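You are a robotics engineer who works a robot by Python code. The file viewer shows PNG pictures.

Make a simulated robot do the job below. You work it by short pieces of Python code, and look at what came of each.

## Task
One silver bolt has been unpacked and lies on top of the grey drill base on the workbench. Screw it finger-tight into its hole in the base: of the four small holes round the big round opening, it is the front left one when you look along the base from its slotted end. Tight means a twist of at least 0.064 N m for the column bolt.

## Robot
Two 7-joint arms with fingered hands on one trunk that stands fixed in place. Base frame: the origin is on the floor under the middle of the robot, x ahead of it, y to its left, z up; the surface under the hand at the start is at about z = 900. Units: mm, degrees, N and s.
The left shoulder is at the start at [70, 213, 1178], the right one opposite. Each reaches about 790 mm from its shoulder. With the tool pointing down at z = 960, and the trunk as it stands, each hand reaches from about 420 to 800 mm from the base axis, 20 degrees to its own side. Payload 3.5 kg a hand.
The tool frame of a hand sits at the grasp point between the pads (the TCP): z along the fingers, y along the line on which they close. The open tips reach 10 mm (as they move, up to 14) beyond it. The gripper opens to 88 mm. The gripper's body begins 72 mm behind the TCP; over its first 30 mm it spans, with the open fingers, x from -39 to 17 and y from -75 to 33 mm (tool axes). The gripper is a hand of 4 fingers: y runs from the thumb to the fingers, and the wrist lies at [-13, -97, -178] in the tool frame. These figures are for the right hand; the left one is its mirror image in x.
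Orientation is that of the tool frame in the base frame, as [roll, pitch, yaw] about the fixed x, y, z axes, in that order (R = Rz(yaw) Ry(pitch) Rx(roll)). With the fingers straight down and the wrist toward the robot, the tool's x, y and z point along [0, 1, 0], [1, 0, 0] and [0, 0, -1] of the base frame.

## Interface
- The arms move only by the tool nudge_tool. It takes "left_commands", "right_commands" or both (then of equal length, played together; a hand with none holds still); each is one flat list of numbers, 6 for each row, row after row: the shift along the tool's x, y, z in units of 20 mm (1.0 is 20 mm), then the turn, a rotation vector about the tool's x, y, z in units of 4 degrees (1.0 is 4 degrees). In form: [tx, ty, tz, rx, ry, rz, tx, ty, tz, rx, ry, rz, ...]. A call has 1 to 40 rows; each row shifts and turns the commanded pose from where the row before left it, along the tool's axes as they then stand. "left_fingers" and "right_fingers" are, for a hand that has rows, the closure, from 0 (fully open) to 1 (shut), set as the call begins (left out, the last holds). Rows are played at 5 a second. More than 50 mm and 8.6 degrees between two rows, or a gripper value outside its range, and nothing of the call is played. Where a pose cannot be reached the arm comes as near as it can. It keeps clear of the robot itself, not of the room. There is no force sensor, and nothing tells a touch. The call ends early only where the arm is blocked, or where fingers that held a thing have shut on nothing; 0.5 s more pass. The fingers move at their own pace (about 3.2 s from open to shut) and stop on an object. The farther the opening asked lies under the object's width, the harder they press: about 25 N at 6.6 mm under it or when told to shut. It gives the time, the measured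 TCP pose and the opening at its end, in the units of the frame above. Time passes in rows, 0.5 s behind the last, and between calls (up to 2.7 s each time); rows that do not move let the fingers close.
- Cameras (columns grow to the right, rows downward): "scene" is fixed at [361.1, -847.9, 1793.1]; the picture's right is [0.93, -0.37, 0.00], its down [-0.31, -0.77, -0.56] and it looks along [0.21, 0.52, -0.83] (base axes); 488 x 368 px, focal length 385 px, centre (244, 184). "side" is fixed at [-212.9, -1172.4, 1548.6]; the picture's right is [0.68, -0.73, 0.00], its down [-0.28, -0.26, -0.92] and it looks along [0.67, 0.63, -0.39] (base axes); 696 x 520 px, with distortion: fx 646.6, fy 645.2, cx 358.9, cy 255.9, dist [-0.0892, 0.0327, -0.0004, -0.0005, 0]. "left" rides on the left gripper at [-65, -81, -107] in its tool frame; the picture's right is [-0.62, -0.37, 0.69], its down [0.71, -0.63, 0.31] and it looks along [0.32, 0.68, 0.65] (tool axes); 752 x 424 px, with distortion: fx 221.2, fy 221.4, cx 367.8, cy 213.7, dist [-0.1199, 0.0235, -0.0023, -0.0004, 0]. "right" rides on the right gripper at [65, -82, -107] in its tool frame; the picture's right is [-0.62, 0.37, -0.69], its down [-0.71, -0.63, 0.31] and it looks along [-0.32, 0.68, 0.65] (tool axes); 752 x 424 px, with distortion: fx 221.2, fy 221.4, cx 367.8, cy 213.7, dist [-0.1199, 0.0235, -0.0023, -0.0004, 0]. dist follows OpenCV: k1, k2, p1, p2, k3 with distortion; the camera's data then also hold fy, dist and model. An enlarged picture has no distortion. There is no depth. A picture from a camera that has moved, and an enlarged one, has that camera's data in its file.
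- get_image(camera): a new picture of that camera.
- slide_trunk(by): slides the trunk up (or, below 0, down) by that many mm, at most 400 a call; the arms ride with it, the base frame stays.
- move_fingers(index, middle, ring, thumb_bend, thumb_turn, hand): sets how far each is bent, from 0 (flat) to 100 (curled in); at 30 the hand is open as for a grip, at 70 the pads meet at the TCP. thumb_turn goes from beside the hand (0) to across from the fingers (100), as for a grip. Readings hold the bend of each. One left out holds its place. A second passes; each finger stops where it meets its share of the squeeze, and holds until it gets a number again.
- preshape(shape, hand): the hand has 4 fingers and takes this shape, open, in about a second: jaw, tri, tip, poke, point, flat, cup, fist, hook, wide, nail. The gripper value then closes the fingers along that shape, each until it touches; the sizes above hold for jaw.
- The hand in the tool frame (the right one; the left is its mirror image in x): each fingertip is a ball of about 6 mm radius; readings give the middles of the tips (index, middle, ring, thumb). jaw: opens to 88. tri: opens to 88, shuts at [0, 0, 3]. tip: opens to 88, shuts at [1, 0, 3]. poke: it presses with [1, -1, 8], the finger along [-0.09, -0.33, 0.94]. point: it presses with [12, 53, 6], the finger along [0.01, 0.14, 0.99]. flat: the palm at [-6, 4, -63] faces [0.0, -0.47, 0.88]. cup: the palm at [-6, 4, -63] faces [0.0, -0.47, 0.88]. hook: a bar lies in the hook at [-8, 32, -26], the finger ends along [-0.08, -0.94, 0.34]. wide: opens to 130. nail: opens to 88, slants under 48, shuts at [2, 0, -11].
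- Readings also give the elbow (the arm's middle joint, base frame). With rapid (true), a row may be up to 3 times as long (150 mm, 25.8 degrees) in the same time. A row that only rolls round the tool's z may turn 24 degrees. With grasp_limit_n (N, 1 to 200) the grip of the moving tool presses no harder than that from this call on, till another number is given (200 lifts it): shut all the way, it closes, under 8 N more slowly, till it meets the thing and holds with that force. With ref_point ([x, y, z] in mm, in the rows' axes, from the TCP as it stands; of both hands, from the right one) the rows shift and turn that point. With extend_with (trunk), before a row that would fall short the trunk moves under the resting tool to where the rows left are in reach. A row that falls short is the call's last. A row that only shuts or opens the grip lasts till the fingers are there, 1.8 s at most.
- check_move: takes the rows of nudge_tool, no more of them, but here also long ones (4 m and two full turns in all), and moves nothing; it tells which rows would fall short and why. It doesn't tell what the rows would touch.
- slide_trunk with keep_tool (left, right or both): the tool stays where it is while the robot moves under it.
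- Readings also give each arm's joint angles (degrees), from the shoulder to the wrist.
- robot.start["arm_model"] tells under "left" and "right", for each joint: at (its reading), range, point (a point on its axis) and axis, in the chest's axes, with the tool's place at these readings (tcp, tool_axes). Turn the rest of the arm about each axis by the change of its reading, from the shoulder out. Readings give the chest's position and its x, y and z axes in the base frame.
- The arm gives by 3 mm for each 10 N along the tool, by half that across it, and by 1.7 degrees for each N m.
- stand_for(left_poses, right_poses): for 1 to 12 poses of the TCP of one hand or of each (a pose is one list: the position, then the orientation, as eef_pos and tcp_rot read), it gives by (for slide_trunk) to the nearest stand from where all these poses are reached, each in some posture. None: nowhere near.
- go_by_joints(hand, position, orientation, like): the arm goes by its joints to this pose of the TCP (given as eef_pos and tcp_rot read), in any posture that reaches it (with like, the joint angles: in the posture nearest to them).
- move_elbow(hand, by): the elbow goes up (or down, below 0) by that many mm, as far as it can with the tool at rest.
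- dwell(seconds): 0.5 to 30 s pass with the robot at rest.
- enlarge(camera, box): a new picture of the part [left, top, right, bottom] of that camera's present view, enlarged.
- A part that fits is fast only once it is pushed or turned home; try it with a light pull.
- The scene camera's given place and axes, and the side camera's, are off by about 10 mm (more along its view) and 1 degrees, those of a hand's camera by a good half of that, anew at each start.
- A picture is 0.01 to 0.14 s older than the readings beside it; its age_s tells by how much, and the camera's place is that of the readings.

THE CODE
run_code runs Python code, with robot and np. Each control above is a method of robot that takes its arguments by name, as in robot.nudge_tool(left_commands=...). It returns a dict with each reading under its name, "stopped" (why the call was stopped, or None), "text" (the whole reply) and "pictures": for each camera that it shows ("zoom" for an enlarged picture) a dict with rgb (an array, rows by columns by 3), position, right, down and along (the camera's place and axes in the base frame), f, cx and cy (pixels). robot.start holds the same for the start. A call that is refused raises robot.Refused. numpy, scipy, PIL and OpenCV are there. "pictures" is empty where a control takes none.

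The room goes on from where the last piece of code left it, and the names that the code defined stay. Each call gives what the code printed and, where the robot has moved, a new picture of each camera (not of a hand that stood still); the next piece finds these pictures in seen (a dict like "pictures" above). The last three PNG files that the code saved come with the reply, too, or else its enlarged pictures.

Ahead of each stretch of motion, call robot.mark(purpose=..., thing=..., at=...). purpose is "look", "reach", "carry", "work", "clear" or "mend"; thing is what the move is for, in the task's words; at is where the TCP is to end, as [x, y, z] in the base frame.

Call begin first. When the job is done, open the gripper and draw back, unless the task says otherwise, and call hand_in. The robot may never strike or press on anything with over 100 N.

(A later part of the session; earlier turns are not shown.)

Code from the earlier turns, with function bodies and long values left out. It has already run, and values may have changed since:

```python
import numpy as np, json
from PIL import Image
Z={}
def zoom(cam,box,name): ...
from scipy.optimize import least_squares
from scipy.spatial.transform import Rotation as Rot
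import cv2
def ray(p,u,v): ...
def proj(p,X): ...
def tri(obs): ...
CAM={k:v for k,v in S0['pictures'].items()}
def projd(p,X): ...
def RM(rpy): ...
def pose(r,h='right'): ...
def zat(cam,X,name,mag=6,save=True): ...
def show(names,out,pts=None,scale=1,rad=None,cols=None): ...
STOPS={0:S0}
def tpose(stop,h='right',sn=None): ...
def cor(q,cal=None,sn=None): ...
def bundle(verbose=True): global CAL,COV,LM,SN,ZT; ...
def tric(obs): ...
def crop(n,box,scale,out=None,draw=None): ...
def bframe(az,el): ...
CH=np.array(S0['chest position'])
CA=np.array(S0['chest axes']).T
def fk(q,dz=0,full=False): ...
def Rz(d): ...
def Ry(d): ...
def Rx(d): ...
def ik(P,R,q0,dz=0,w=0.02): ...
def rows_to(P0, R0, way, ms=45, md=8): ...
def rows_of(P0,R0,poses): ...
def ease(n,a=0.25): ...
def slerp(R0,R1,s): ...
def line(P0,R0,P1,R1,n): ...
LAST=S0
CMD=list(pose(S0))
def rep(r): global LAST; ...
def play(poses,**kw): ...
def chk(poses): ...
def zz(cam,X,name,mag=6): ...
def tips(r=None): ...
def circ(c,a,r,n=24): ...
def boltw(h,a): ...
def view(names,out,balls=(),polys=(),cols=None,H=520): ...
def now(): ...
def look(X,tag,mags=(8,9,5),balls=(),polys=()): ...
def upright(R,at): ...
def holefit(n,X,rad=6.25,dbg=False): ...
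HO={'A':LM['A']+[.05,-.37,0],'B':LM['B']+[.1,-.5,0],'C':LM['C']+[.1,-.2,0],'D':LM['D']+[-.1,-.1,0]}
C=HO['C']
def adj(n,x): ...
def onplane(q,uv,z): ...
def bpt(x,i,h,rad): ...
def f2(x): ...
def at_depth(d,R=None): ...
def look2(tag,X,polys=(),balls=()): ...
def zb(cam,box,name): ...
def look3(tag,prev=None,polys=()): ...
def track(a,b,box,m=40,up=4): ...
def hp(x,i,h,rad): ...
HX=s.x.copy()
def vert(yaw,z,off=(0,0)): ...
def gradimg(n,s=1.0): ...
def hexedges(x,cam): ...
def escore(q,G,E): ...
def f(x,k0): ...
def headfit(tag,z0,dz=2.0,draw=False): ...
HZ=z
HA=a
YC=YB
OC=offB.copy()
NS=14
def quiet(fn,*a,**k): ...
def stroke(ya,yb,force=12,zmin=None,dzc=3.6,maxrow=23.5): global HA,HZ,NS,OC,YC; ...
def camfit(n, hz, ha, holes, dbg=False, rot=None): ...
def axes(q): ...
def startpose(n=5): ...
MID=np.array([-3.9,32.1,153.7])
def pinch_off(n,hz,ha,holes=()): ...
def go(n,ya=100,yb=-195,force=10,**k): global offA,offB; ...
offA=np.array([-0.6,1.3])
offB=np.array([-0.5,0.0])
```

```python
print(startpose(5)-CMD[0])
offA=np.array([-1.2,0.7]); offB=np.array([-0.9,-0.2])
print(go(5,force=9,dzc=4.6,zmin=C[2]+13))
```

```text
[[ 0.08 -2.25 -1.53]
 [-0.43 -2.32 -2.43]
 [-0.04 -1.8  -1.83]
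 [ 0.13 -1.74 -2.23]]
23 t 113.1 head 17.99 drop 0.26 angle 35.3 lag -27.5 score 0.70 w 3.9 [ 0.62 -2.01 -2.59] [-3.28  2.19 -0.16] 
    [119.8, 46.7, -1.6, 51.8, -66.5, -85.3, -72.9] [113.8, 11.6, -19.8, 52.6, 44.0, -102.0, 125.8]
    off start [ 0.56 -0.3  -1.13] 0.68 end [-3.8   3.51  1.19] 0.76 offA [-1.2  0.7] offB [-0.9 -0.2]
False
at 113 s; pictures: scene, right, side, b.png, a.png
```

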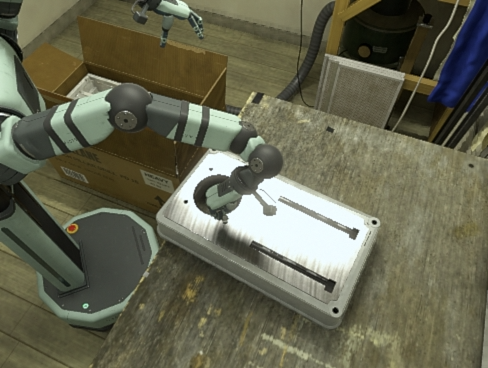

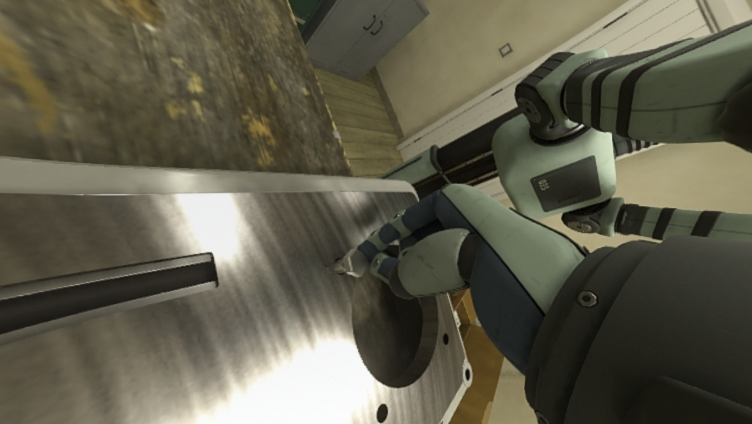

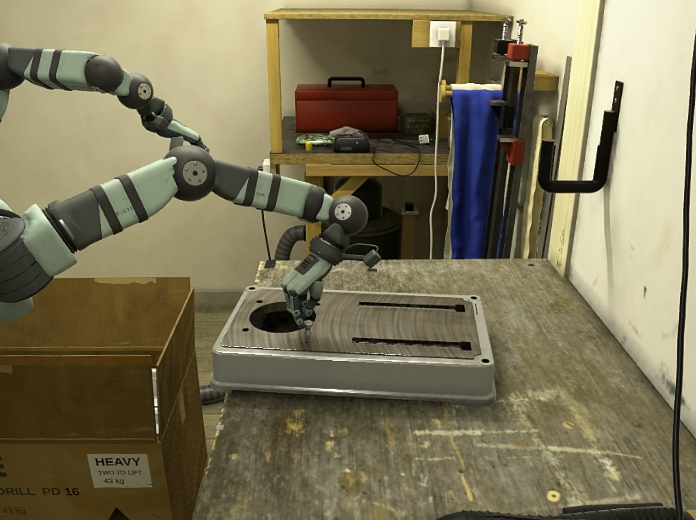

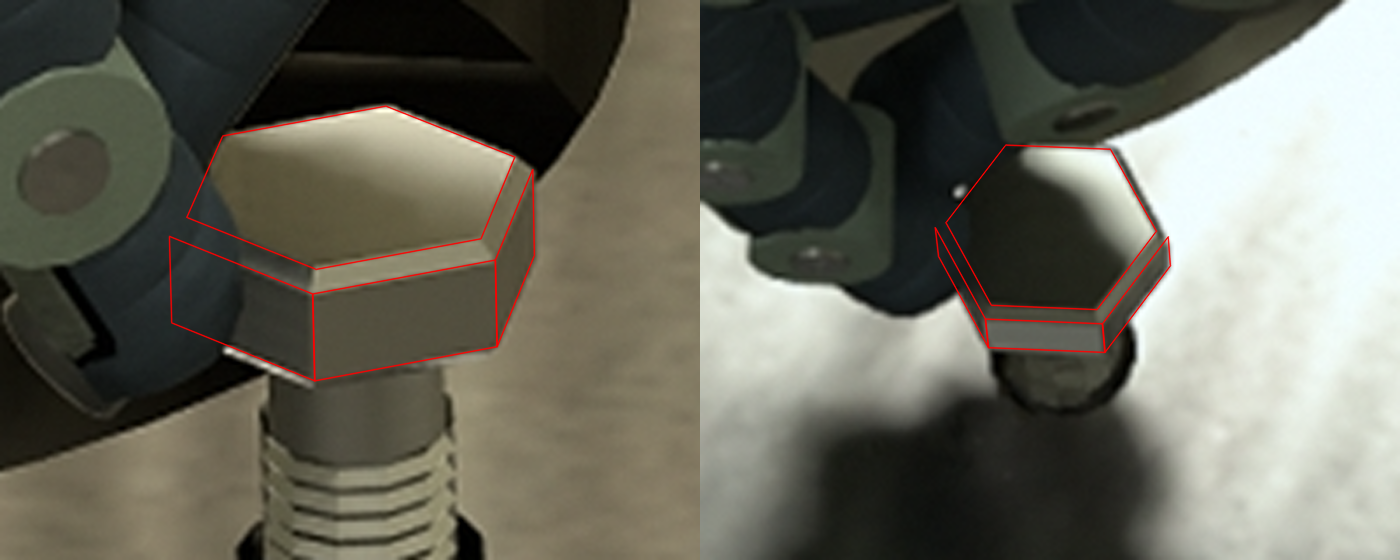

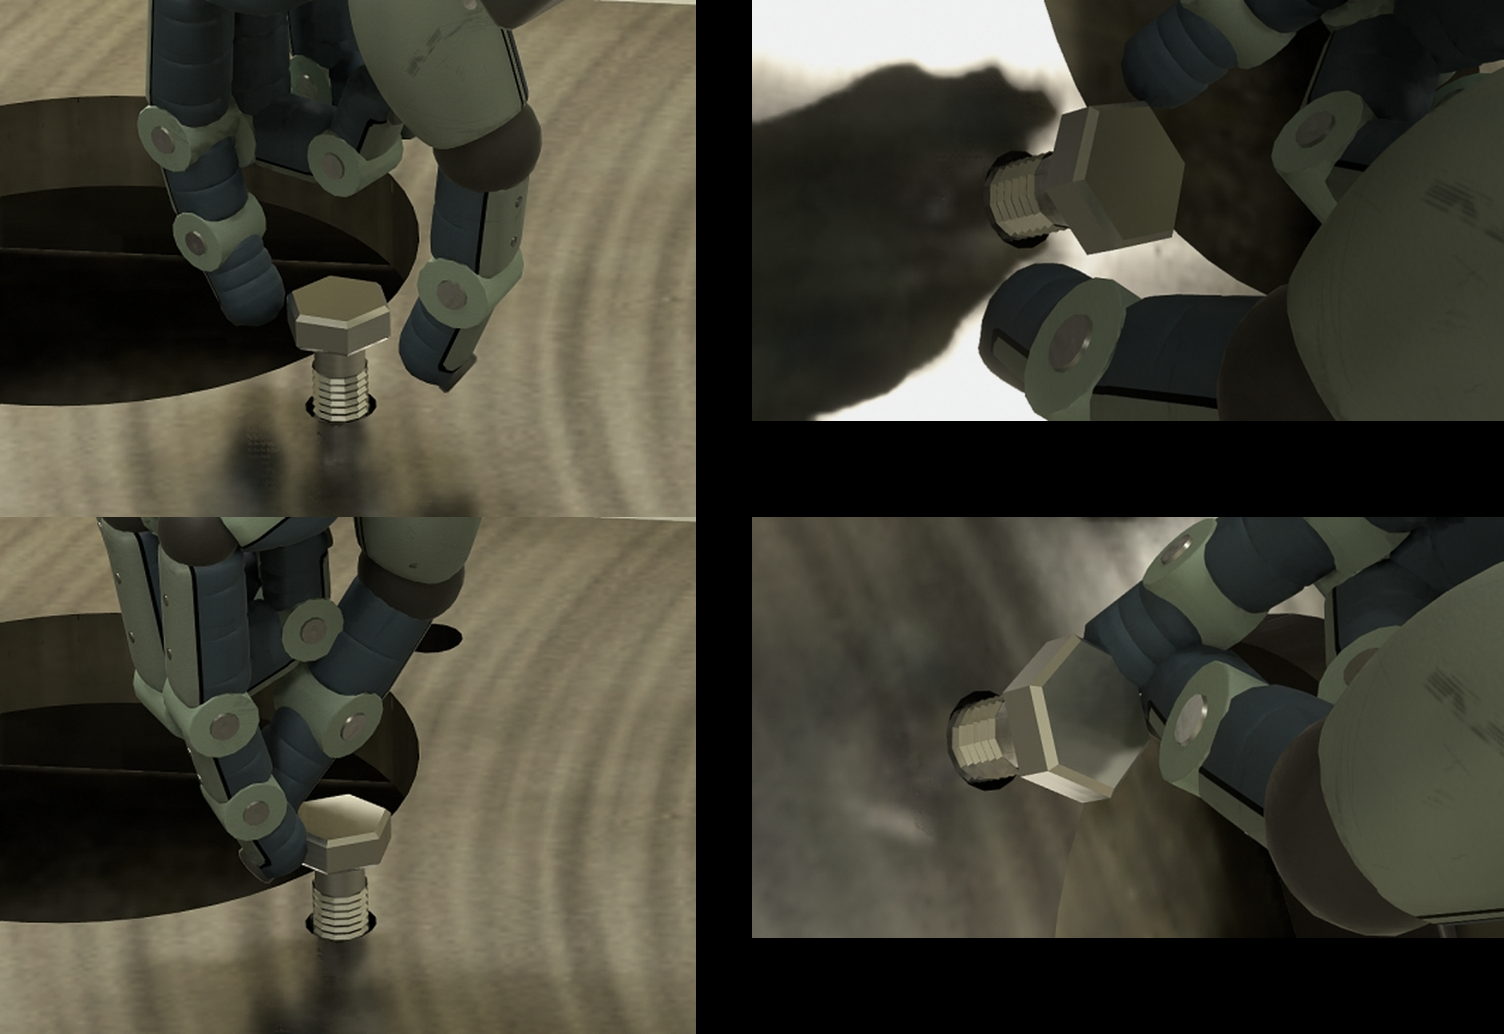

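```python
print(LAST['right_fingertips'],LAST['right_bend'])
zc=CMD[0][2]; zt=HZ+4.2; offT=np.array([-0.9,0.0]); ya=-160
back=[(CMD[0].copy(),CMD[1].copy())]+[vert(YC+(ya-YC)*s,zc+(zt-zc)*s,OC+(offT-OC)*s) for s in ease(3)]
robot.mark(purpose='reach',thing='silver bolt',at=[float(v) for v in back[-1][0]])
r=play(back,right_fingers=0.69); YC=ya; OC=offT.copy()
def meas(tag,prev=None):
    now(); zb('side',[274,292,344,344],'si_'+tag); zb('right',[302,228,428,299],'r_'+tag); zz('scene',C+[0,0,15],'sc_'+tag,8)
    z,a,s=headfit(tag,HZ,0.8,True); hs=[]
    for k in 'ABD':
        u,v=projd(CAM['right'],HO[k])
        if 10<v<414 and 10<u<500:
            zz('right',HO[k],'rh'+k,6); hs.append(('rh'+k,holefit('rh'+k,HO[k],dbg=True),HO[k]))
    print(tag,'head %.2f angle %.1f score %.2f'%(z-C[2],a,s),'pinch off',pinch_off('r_'+tag,z,a))
    view((['si_'+prev,'r_'+prev] if prev else [])+['si_'+tag,'r_'+tag],'a',cols=2)
    return z,a,hs
z,a,hs=meas('24','23')
```

```text
[[1.8, 7.0, 4.3], [-7.9, -2.4, -50.0], [-21.5, -4.1, -55.3], [-7.3, 4.4, -3.9]] [68.0, 100.0, 100.0, 76.0, 100.0]
stop 33 t 115.6 None [467.8, -423.4, 999.5] [-179.9, 0.1, -69.8] w 28.3 [57.0, 93.0, 95.0, 58.0, 100.0] 
 tips [[0.2, 20.5, 3.6], [-6.5, -3.3, -40.1], [-20.9, -6.3, -45.6], [0.5, -20.6, 2.9]] 
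 q [120.8, 3.0, -21.6, 69.2, 35.7, -81.3, 107.4] chest [4.5, -0.4, 1179.4]
 meas-cmd [-1.18 -1.41 -1.53] [ 0.13 -0.06  0.2 ]
rhD off [-1.88 -0.26] r 5.88 res 0.59
24 head 17.99 angle 35.3 score 0.76 pinch off (array([-1.37,  0.19, -0.94]), 0.7782059186610006)
at 116 s; pictures: scene, right, side, b.png, a.png
```

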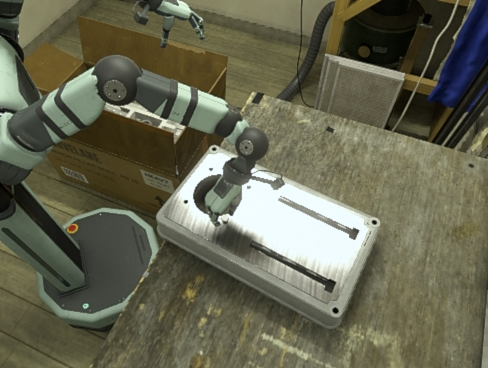

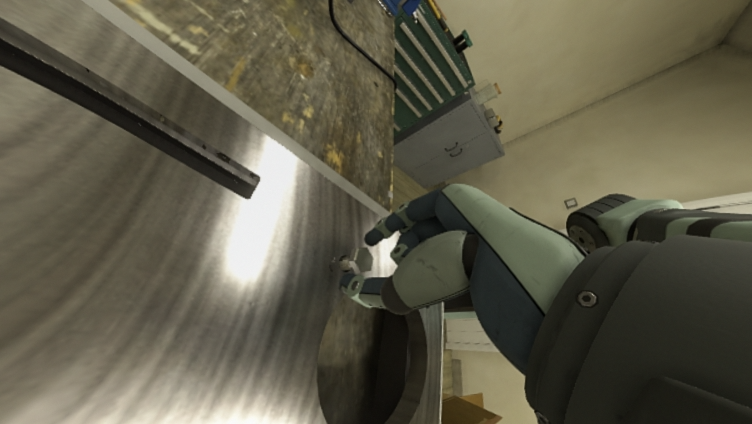

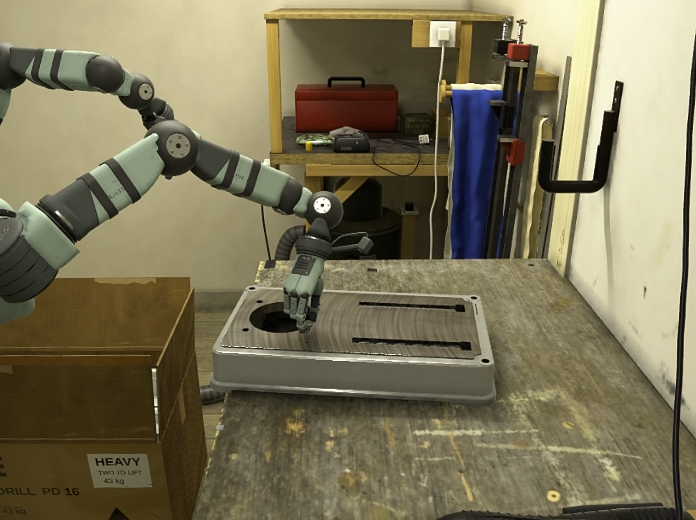

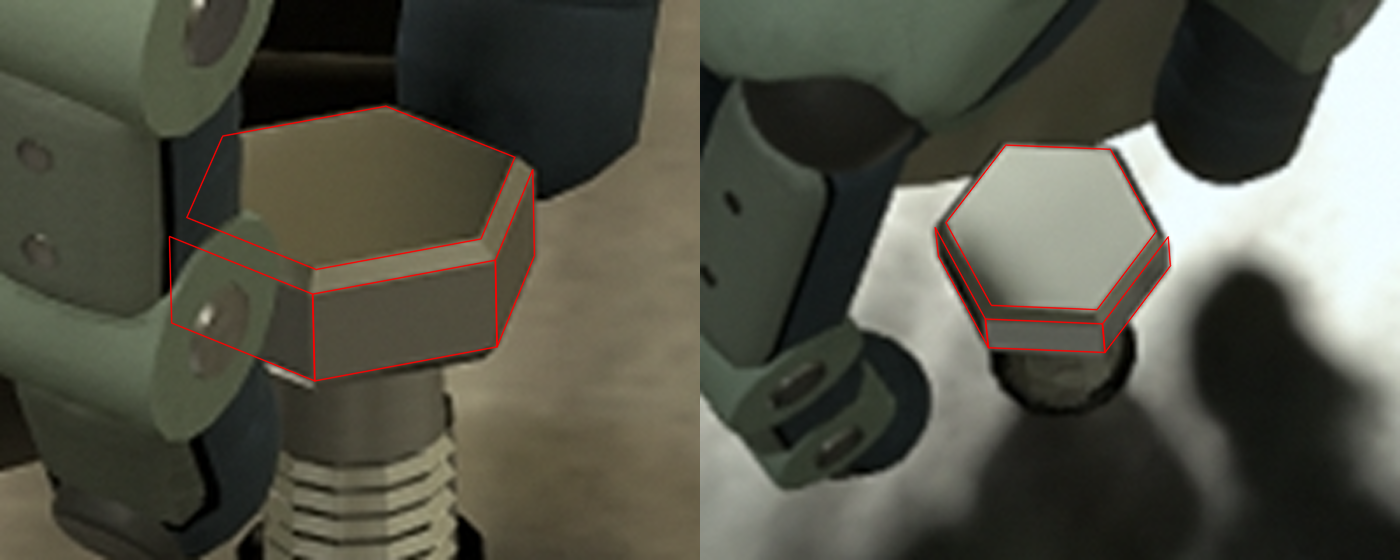

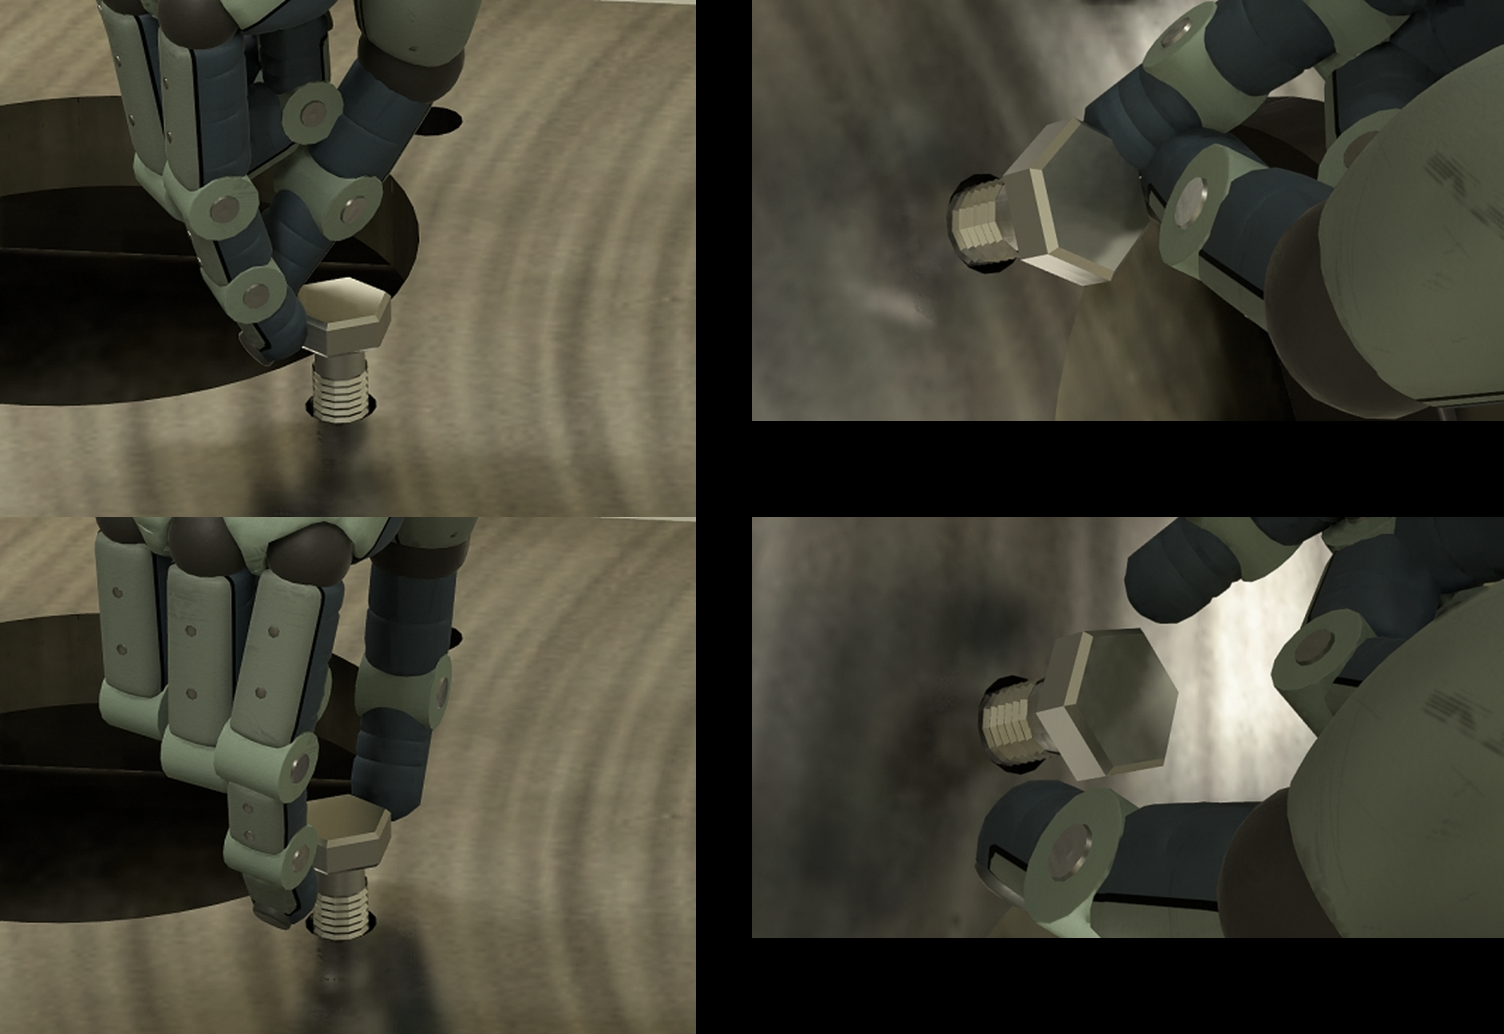

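```python
offT=OC+[0.9,-0.3]; zt=CMD[0][2]+0.2
robot.mark(purpose='work',thing='silver bolt',at=[float(v) for v in vert(YC,zt,offT)[0]])
r=play([vert(YC,zt,offT)]*5,right_fingers=1.0,grasp_limit_n=22); OC=offT.copy()
z,a,_=meas('25','24')
r=play([vert(YC-5*k,zt,offT) for k in range(1,7)]); YC-=30
z,a,_=meas('26','25')
```

```text
stop 34 t 117.8 None [468.8, -422.3, 999.0] [-180.0, 0.1, -69.8] w 11.4 [65.0, 100.0, 100.0, 65.0, 100.0] 
 tips [[1.2, 11.9, 2.6], [-6.6, -2.9, -48.8], [-20.8, -5.8, -54.8], [-1.0, -10.5, 2.1]] 
 q [120.6, 3.0, -21.7, 68.9, 35.7, -81.5, 107.3] chest [3.9, -2.5, 1177.8]
 meas-cmd [-1.08 -0.01 -2.23] [0.09 0.03 0.2 ]
rhD off [-1.41 -0.84] r 6.1 res 0.41
25 head 17.95 angle 36.8 score 0.50 pinch off (array([ 0.3 ,  0.44, -1.92]), 0.4153509078902223)
stop 35 t 119.6 None [469.2, -425.3, 997.7] [179.9, 0.0, -99.7] w 10.2 [66.0, 100.0, 100.0, 65.0, 100.0] 
 tips [[2.9, 10.9, 4.0], [-6.6, -2.2, -49.3], [-21.0, -3.7, -55.2], [-7.4, -11.1, 1.9]] 
 q [114.6, 10.7, -20.7, 54.1, 40.1, -99.9, 124.7] chest [3.9, -2.8, 1177.8]
 meas-cmd [-0.68 -3.01 -3.53] [0.02 0.1  0.3 ]
rhA off [-0.35 -4.15] r 6.21 res 0.07
rhD off [-1.53 -8.19] r 5.86 res 0.62
26 head 17.87 angle 35.3 score 0.56 pinch off (array([ 1.09, -3.17, -0.08]), 0.5164993649243761)
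at 120 s; pictures: scene, right, side, b.png, a.png
```

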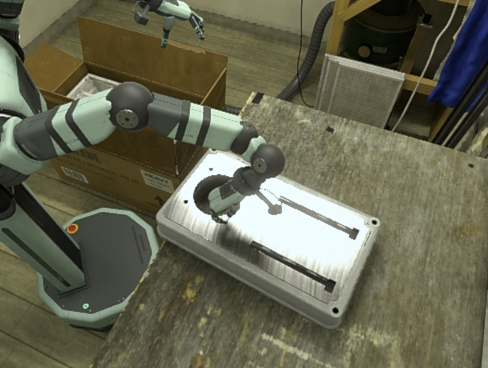

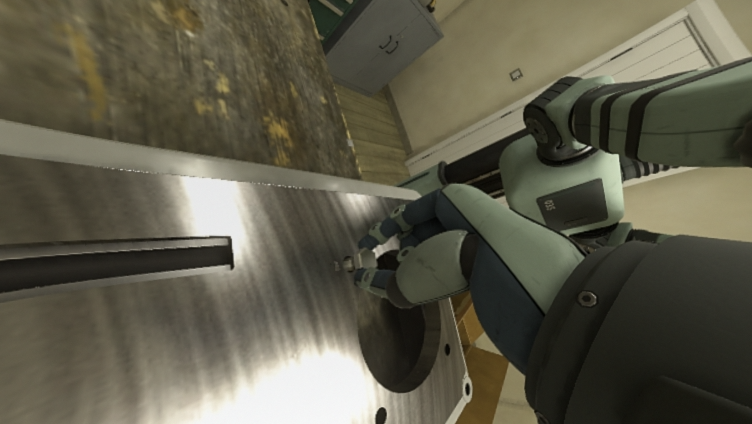

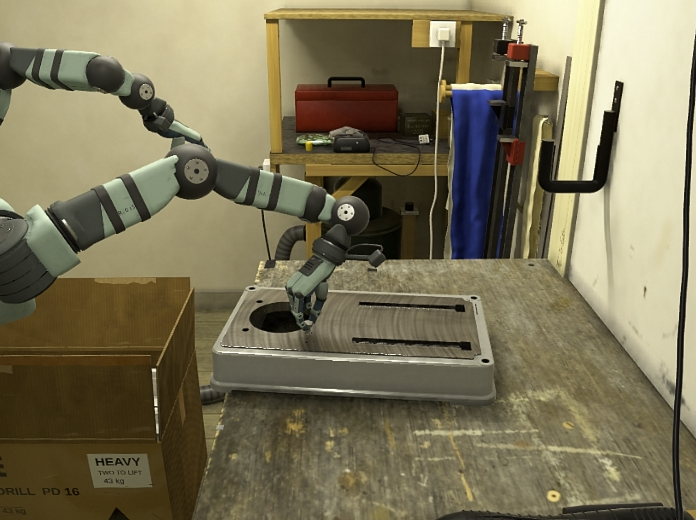

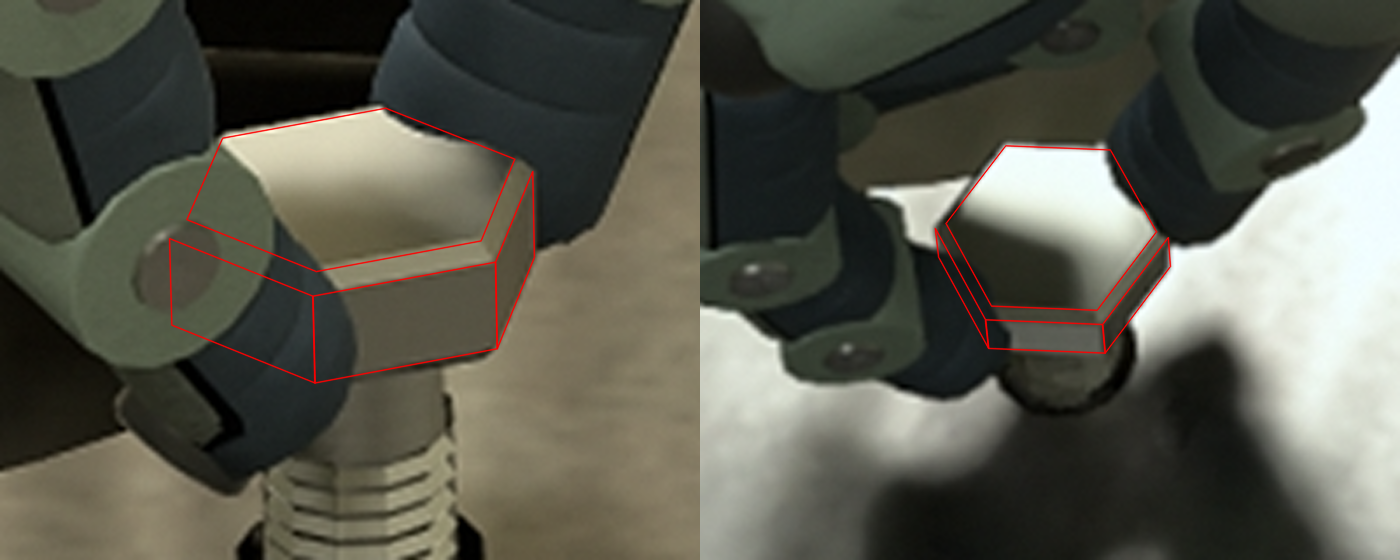

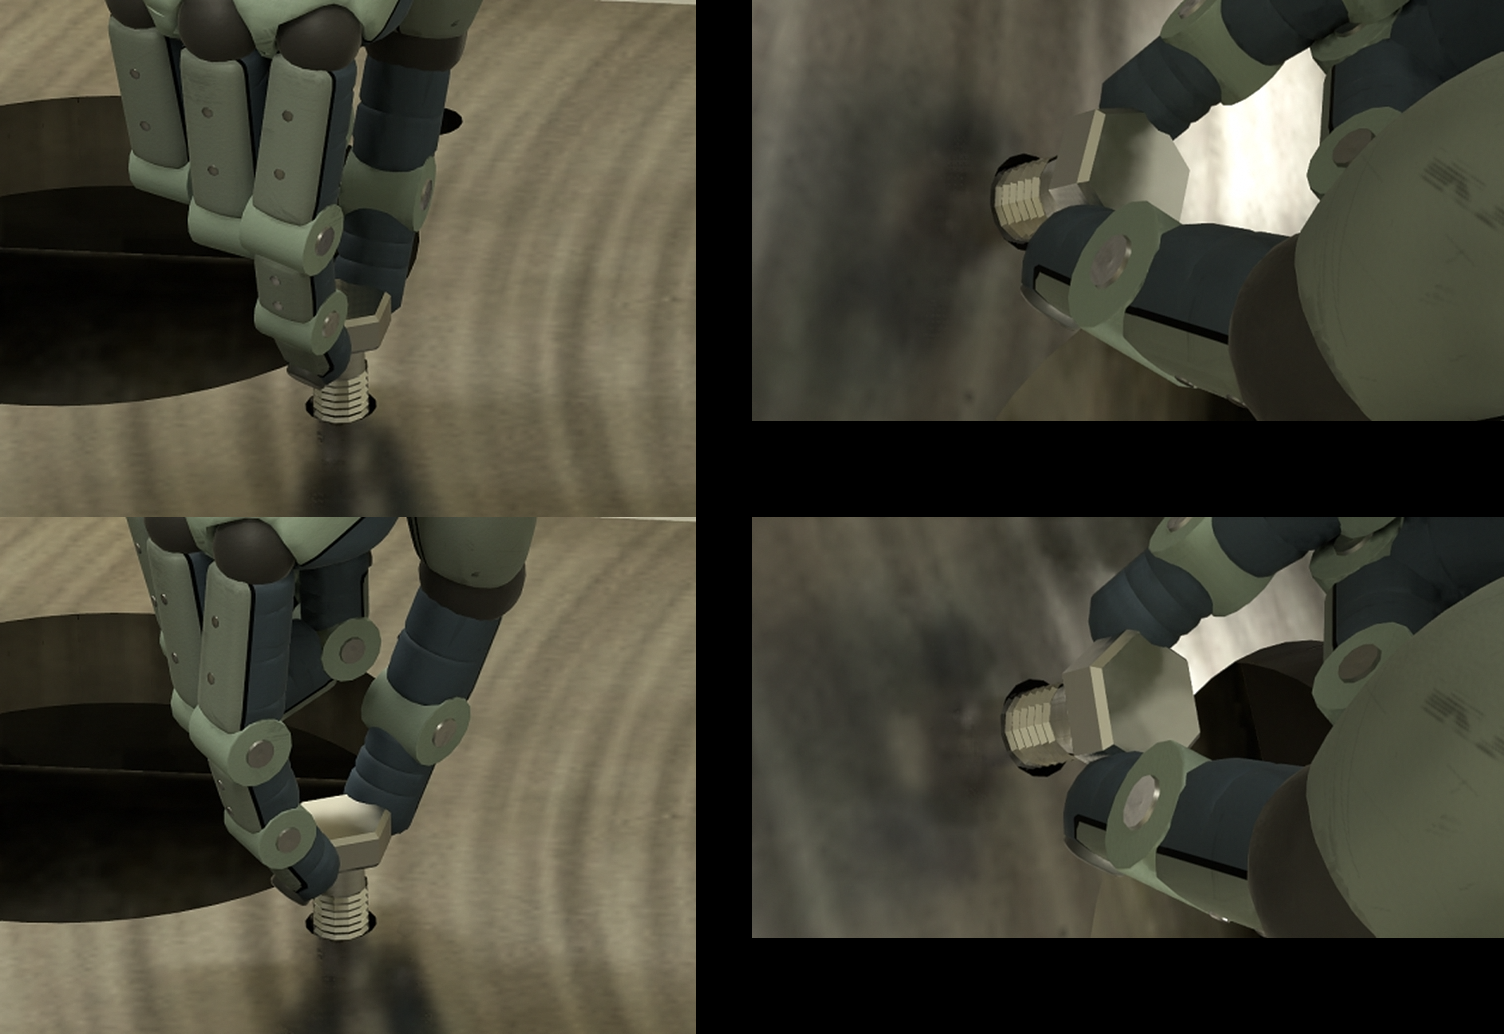

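```python
Image.fromarray(np.hstack([crop(n,[300,270,400,430],4) for n in('si_23','si_24','si_25','si_26')])).save('a.png')
for n in('si_24','si_25','si_26'): print(n,track('si_23',n,[356,312,393,352],8),track('si_23',n,[325,392,360,418],4))
BX=[[480,20,606,91],[600,20,726,91],[400,90,526,161],[300,30,426,101],[100,20,226,91],[0,100,126,171],[240,110,366,181],[170,215,296,286],[370,340,496,411],[200,330,326,401],[20,300,146,371]]
SB_=[[310,185,390,245],[290,235,390,310],[160,140,250,207]]
def snap(t):
    for i,b in enumerate(BX): zb('right',b,f'r_{t}_{i}')
    for i,b in enumerate(SB_): zb('side',b,f'si_{t}_{i}')
snap('L')
view([f'r_L_{i}' for i in range(9)],'b',cols=3)
print(track('r_10','r_11b',[290,215,400,320]),track('r_10','r_11b',[380,20,470,95]),track('r_10','r_11b',[400,135,455,200]))
```

```text
si_24 (-0.75, 2.0, 0.79) (0.0, 0.0, 0.93)
si_25 (-0.5, 1.25, 0.78) (-0.25, 0.0, 0.89)
si_26 (-1.0, 2.0, 0.79) (0.0, 0.0, 0.96)
(2.75, 2.0, 0.99) (0.0, 0.0, 1.0) (0.75, 6.0, 1.0)
at 120 s; pictures: a.png
```

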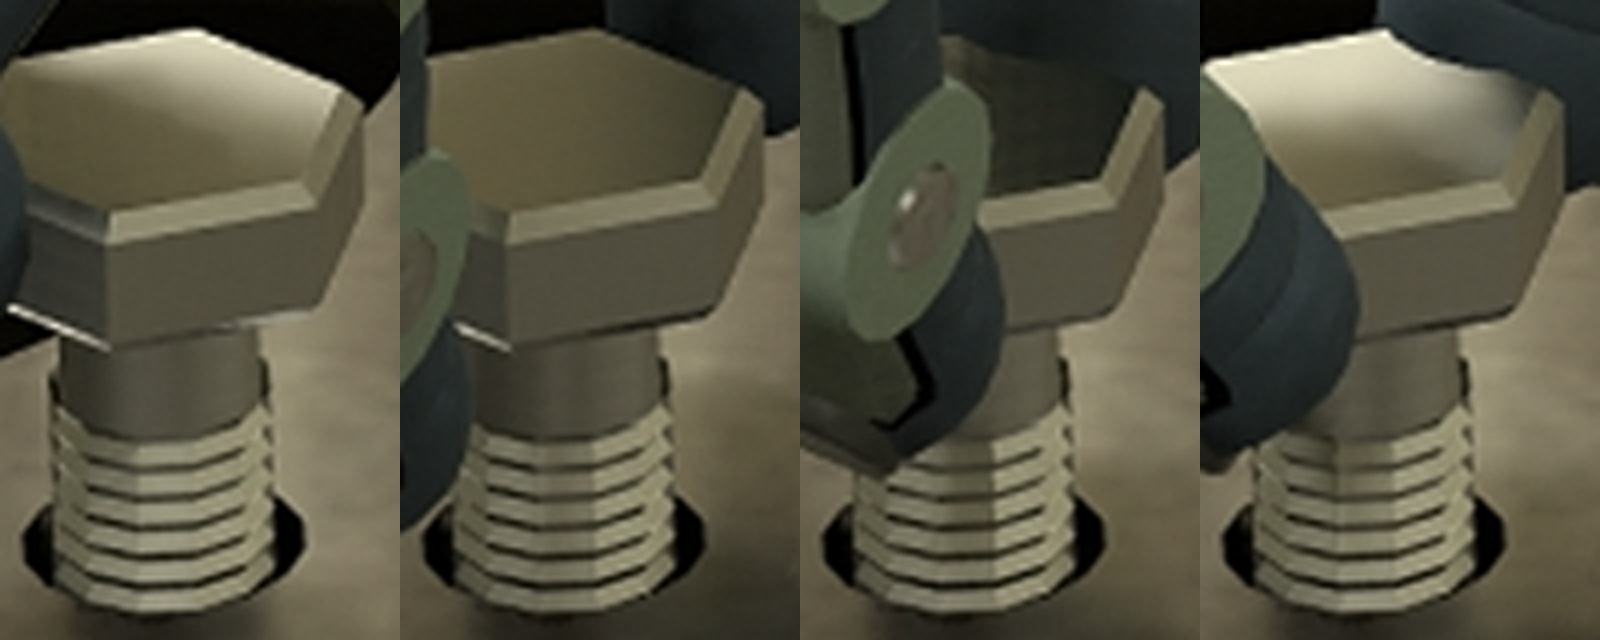

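```python
robot.mark(purpose='clear',thing='silver bolt',at=[float(v) for v in CMD[0]])
r=play([(CMD[0].copy(),CMD[1].copy())],right_fingers=0.66)
z,a,_=meas('27','26'); snap('U')
def matches(n0,n1):
    A=cv2.cvtColor(Z[n0]['rgb'],cv2.COLOR_RGB2GRAY);B=cv2.cvtColor(Z[n1]['rgb'],cv2.COLOR_RGB2GRAY)
    A=cv2.GaussianBlur(A,(0,0),1.2);B=cv2.GaussianBlur(B,(0,0),1.2)
    p=cv2.goodFeaturesToTrack(A,14,0.15,35,blockSize=9)
    if p is None: return np.zeros((0,2)),np.zeros((0,2))
    p1,st,er=cv2.calcOpticalFlowPyrLK(A,B,p,None,winSize=(25,25),maxLevel=3)
    p2,_,_=cv2.calcOpticalFlowPyrLK(B,A,p1,None,winSize=(25,25),maxLevel=3)
    ok=(st.ravel()==1)&(np.linalg.norm(p2-p,axis=2).ravel()<.3)
    return p[ok,0],p1[ok,0]
MT={}
for n in [f'r_%s_{i}' for i in range(len(BX))]+[f'si_%s_{i}' for i in range(3)]:
    p,p1=matches(n%'L',n%'U'); MT[n]=(p,p1)
    if len(p): print(n,len(p),np.median(p1-p,0),np.median(np.abs(p1-p-np.median(p1-p,0)),0))
view([f'r_U_{i}' for i in range(11)],'c',cols=3); im=Image.open('c.png'); im.resize((im.width*2//3,im.height*2//3)).save('c.png')
```

```text
stop 36 t 121.2 None [469.8, -425.1, 1000.2] [179.9, 0.4, -99.7] w 30.7 [56.0, 93.0, 95.0, 57.0, 100.0] 
 tips [[0.2, 21.4, 3.1], [-6.7, -2.8, -40.8], [-21.2, -6.1, -47.2], [-1.1, -22.3, 2.6]] 
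 q [114.7, 10.8, -20.6, 54.0, 40.2, -100.0, 124.7] chest [3.9, -1.9, 1176.9]
 meas-cmd [-0.08 -2.81 -1.03] [0.41 0.03 0.3 ]
rhA off [-1.04 -1.82] r 6.21 res 0.05
rhD off [-5.29 -2.97] r 6.11 res 0.75
27 head 17.97 angle 34.5 score 0.86 pinch off (array([ 0.12, -0.35, -1.  ]), 0.7870855018014697)
r_%s_0 6 [-1.2  -2.71] [0.49 0.8 ]
r_%s_1 9 [-1.42 -2.74] [0.92 0.46]
r_%s_2 7 [-2.06 -3.64] [0.36 0.35]
r_%s_3 10 [-1.96 -6.7 ] [0.69 0.48]
r_%s_6 8 [-6.57 -6.62] [0.14 0.84]
r_%s_7 3 [-16.25  -8.25] [0.16 0.02]
r_%s_8 7 [-9.01 -6.84] [0.35 0.68]
r_%s_9 5 [-10.29   2.72] [0.46 2.36]
si_%s_0 8 [-4.35 -5.06] [0.13 0.09]
si_%s_1 13 [-3.77 -4.39] [0.28 0.65]
si_%s_2 13 [-4.15 -2.81] [0.29 0.18]
at 121 s; pictures: scene, right, side, b.png, a.png, c.png
```

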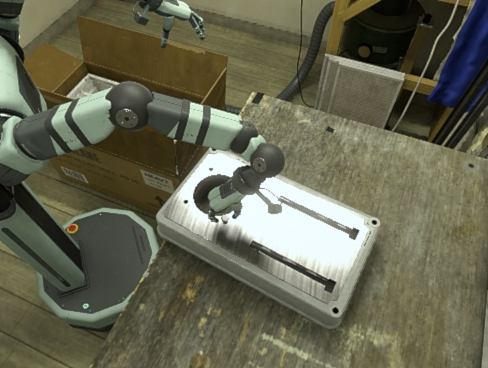

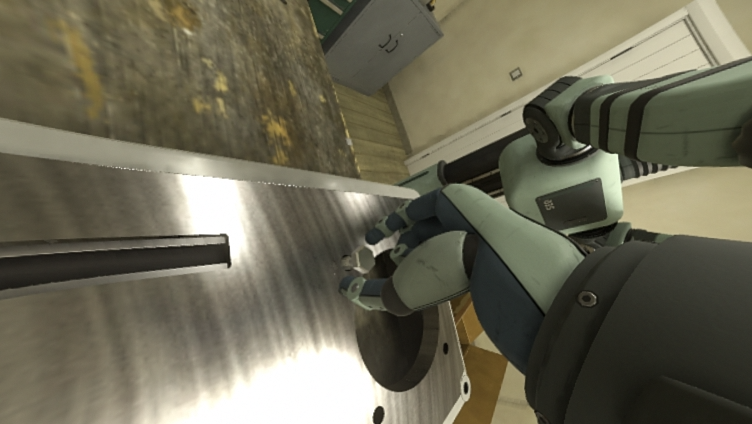

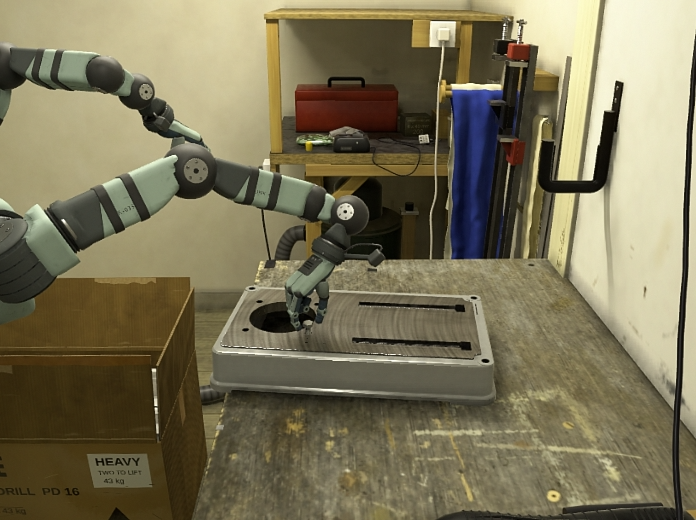

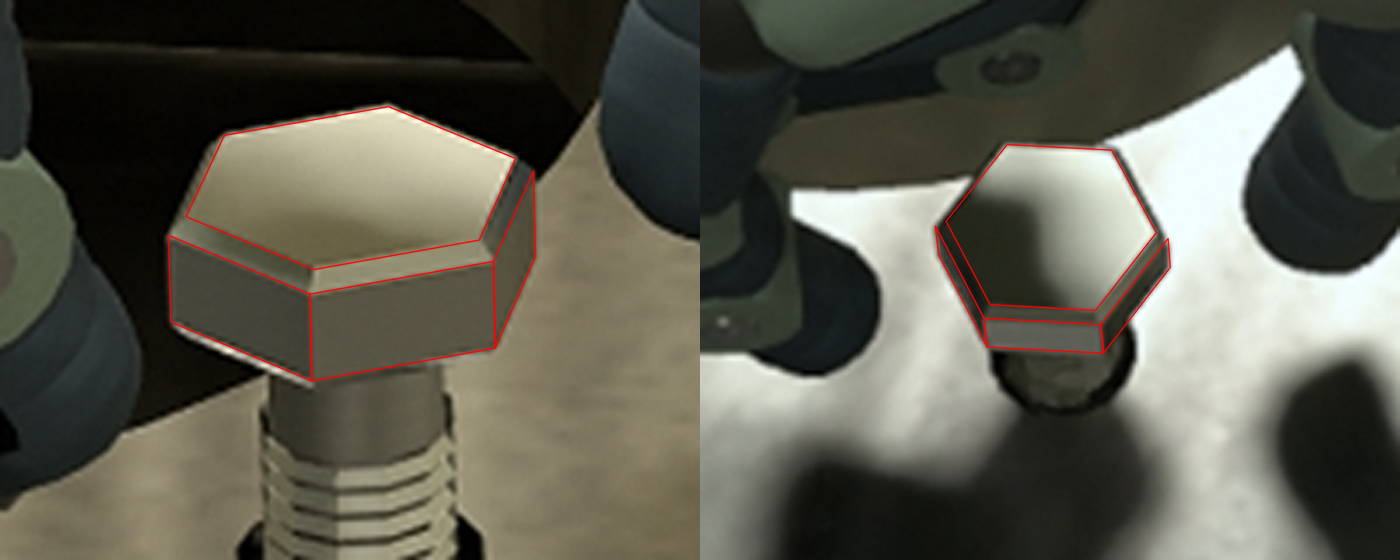

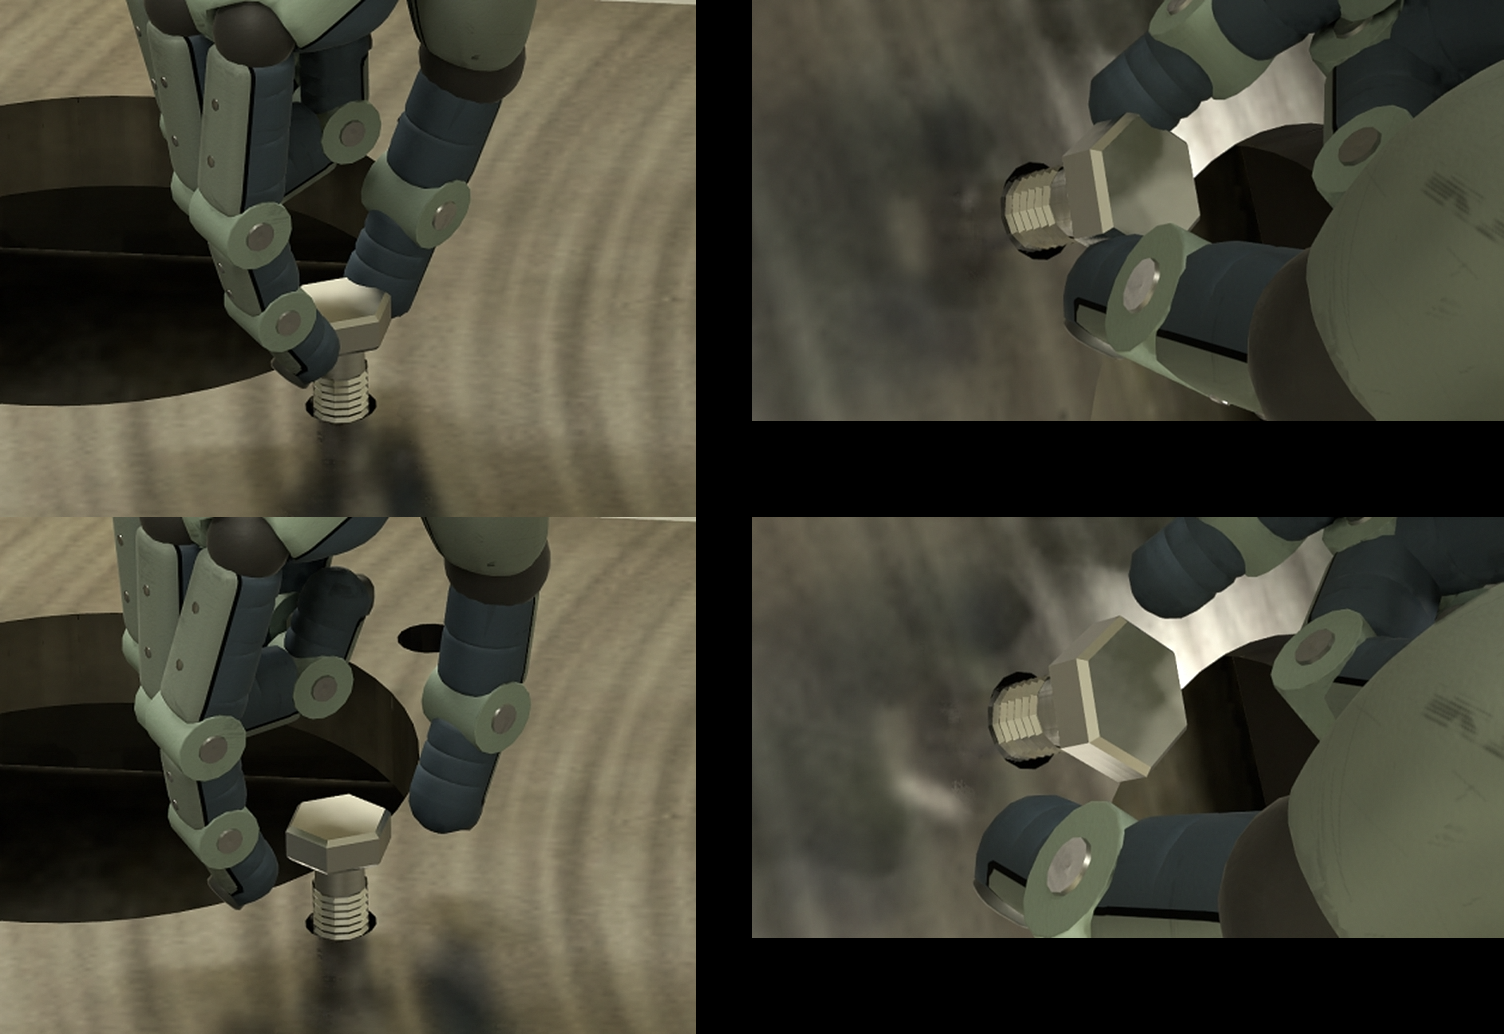

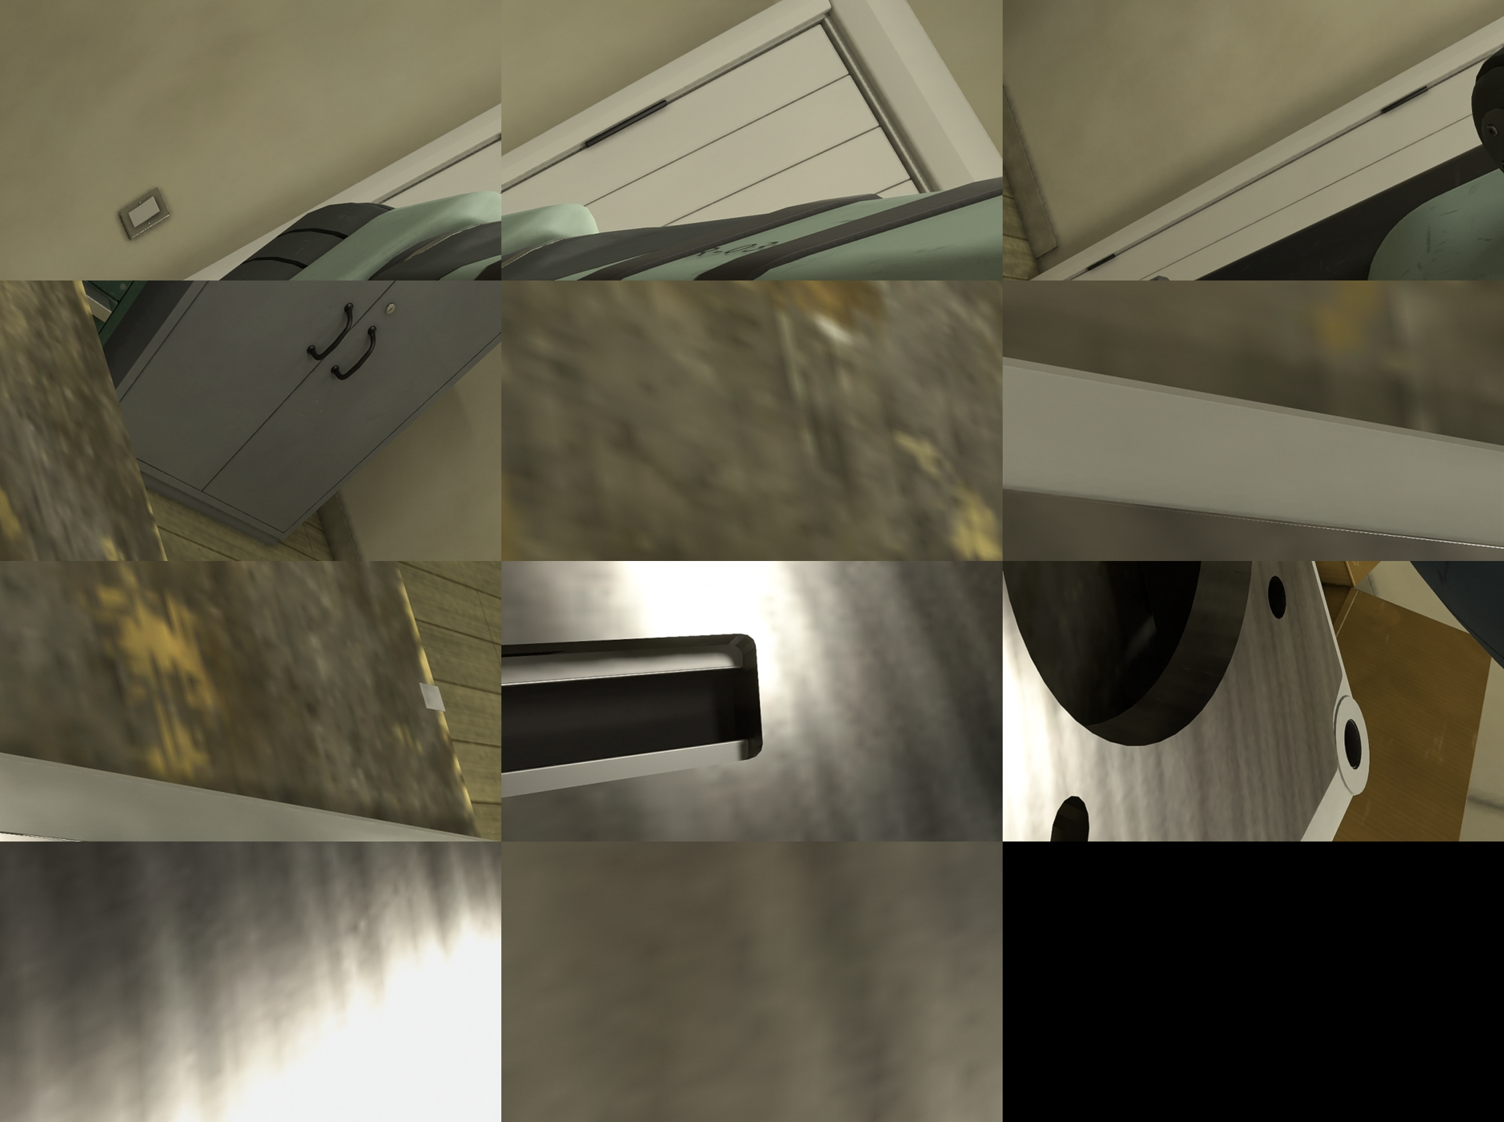

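```python
FE=[('r_%s_0',[170,275,265,365],2200),('r_%s_1',[120,145,255,228],2200),('r_%s_1',[450,10,530,120],2200),('r_%s_2',[560,125,645,175],2200),('r_%s_2',[40,340,175,412],2300),
('r_%s_3',[450,25,605,155],2800),('r_%s_6',[150,40,310,200],'T'),('r_%s_6',[615,175,660,230],'T'),('r_%s_4',[440,30,560,120],'T'),('r_%s_4',[580,215,680,320],'T'),('r_%s_5',[450,20,570,120],'T'),
('r_%s_7',[330,100,400,150],'B'),('r_%s_7',[340,260,400,310],'B'),('r_%s_8',[385,18,435,95],'B'),('r_%s_8',[502,230,548,325],'B'),('r_%s_8',[65,345,140,410],'B')]
def springback(a,b,FE=FE):
    D=[]
    for n,bx,d in FE:
        du,dv,c=track(n%a,n%b,bx,28,6); q=cor(n%a); uv=np.array([(bx[0]+bx[2])/2,(bx[1]+bx[3])/2]); o,dr=ray(q,*uv)
        X=onplane(q,uv,900 if d=='T' else C[2]) if isinstance(d,str) else o+dr*d
        D.append((q,X,uv+[du,dv],c,(du,dv)))
    Pc=np.r_[HX[:2],HZ]
    def f(x):
        Rr=Rot.from_rotvec(np.radians(x[3:])).as_matrix()
        return np.concatenate([proj(q,Pc+Rr.T@(X-Pc-x[:3]))[0]-uv for q,X,uv,c,_ in D])
    s=least_squares(f,np.zeros(6),loss='soft_l1',f_scale=.3)
    print([d[3:] for d in D]);print(s.fun)
    with np.printoptions(precision=3): print('shift',s.x[:3],'rot deg',s.x[3:],'sd',.25*np.sqrt(np.diag(np.linalg.inv(s.jac.T@s.jac))))
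    return s.x
sb=springback('L','U')
# joint-space view of the same spring-back
q0=np.array(LAST['right_joint angles']); P0_,R0_=fk(q0); J=[]
for i in range(7):
    d=np.zeros(7);d[i]=.01;p,rr=fk(q0+d);J.append(np.r_[p-P0_,np.degrees(Rot.from_matrix(rr@R0_.T).as_rotvec())]/.01)
J=np.array(J).T; print(np.linalg.pinv(J)@sb)
pts=fk(q0,0,True)[2]
for n,X in(('si_L_0',pts[5]),('si_L_2',pts[3])):
    q=cor(n); print(n,'rigid prediction',proj(q,X+sb[:3]+np.cross(np.radians(sb[3:]),X-P0_))-proj(q,X),'px/mm',q['f']/((X-q['position'])@q['along']))
```

```text
[(0.99, (-0.5, -3.8333333333333144)), (1.0, (0.0, -3.833333333333343)), (1.0, (0.0, -3.5)), (1.0, (-1.5, -3.8333333333333286)), (1.0, (-1.8333333333333286, -4.0)), (0.99, (-1.3333333333333144, -6.5)), (1.0, (-9.333333333333343, -8.166666666666668)), (1.0, (-6.333333333333371, -6.5)), (1.0, (-13.0, -12.0)), (1.0, (-11.333333333333371, -10.0)), (0.98, (-20.666666666666686, -12.0)), (1.0, (-17.166666666666686, -8.5)), (1.0, (-17.0, -8.166666666666657)), (1.0, (-8.5, -6.0)), (1.0, (-9.166666666666686, -7.166666666666657)), (1.0, (-11.666666666666671, -8.0))]
[-0.02 -0.13 -0.24  0.2   0.05 -0.03  0.16 -0.05  0.06 -0.09  0.27  0.    0.06  0.15 -0.    0.02  0.14 -0.03  0.03 -0.02 -0.14  0.1   0.1   0.09 -0.32 -0.12
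  0.03 -0.02 -0.05  0.    0.24 -0.12]
shift [0.249 1.684 0.785] rot deg [ 0.145 -0.108 -0.132] sd [0.013 0.017 0.023 0.005 0.003 0.003]
[ 0.24 -0.04  0.26  0.19  0.22 -0.02  0.04]
si_L_0 rigid prediction [[-3.89 -5.46]] px/mm 4.898526818033865
si_L_2 rigid prediction [[-3.54 -5.39]] px/mm 4.712265601289577
at 121 s; pictures: none, as the robot has not moved
```

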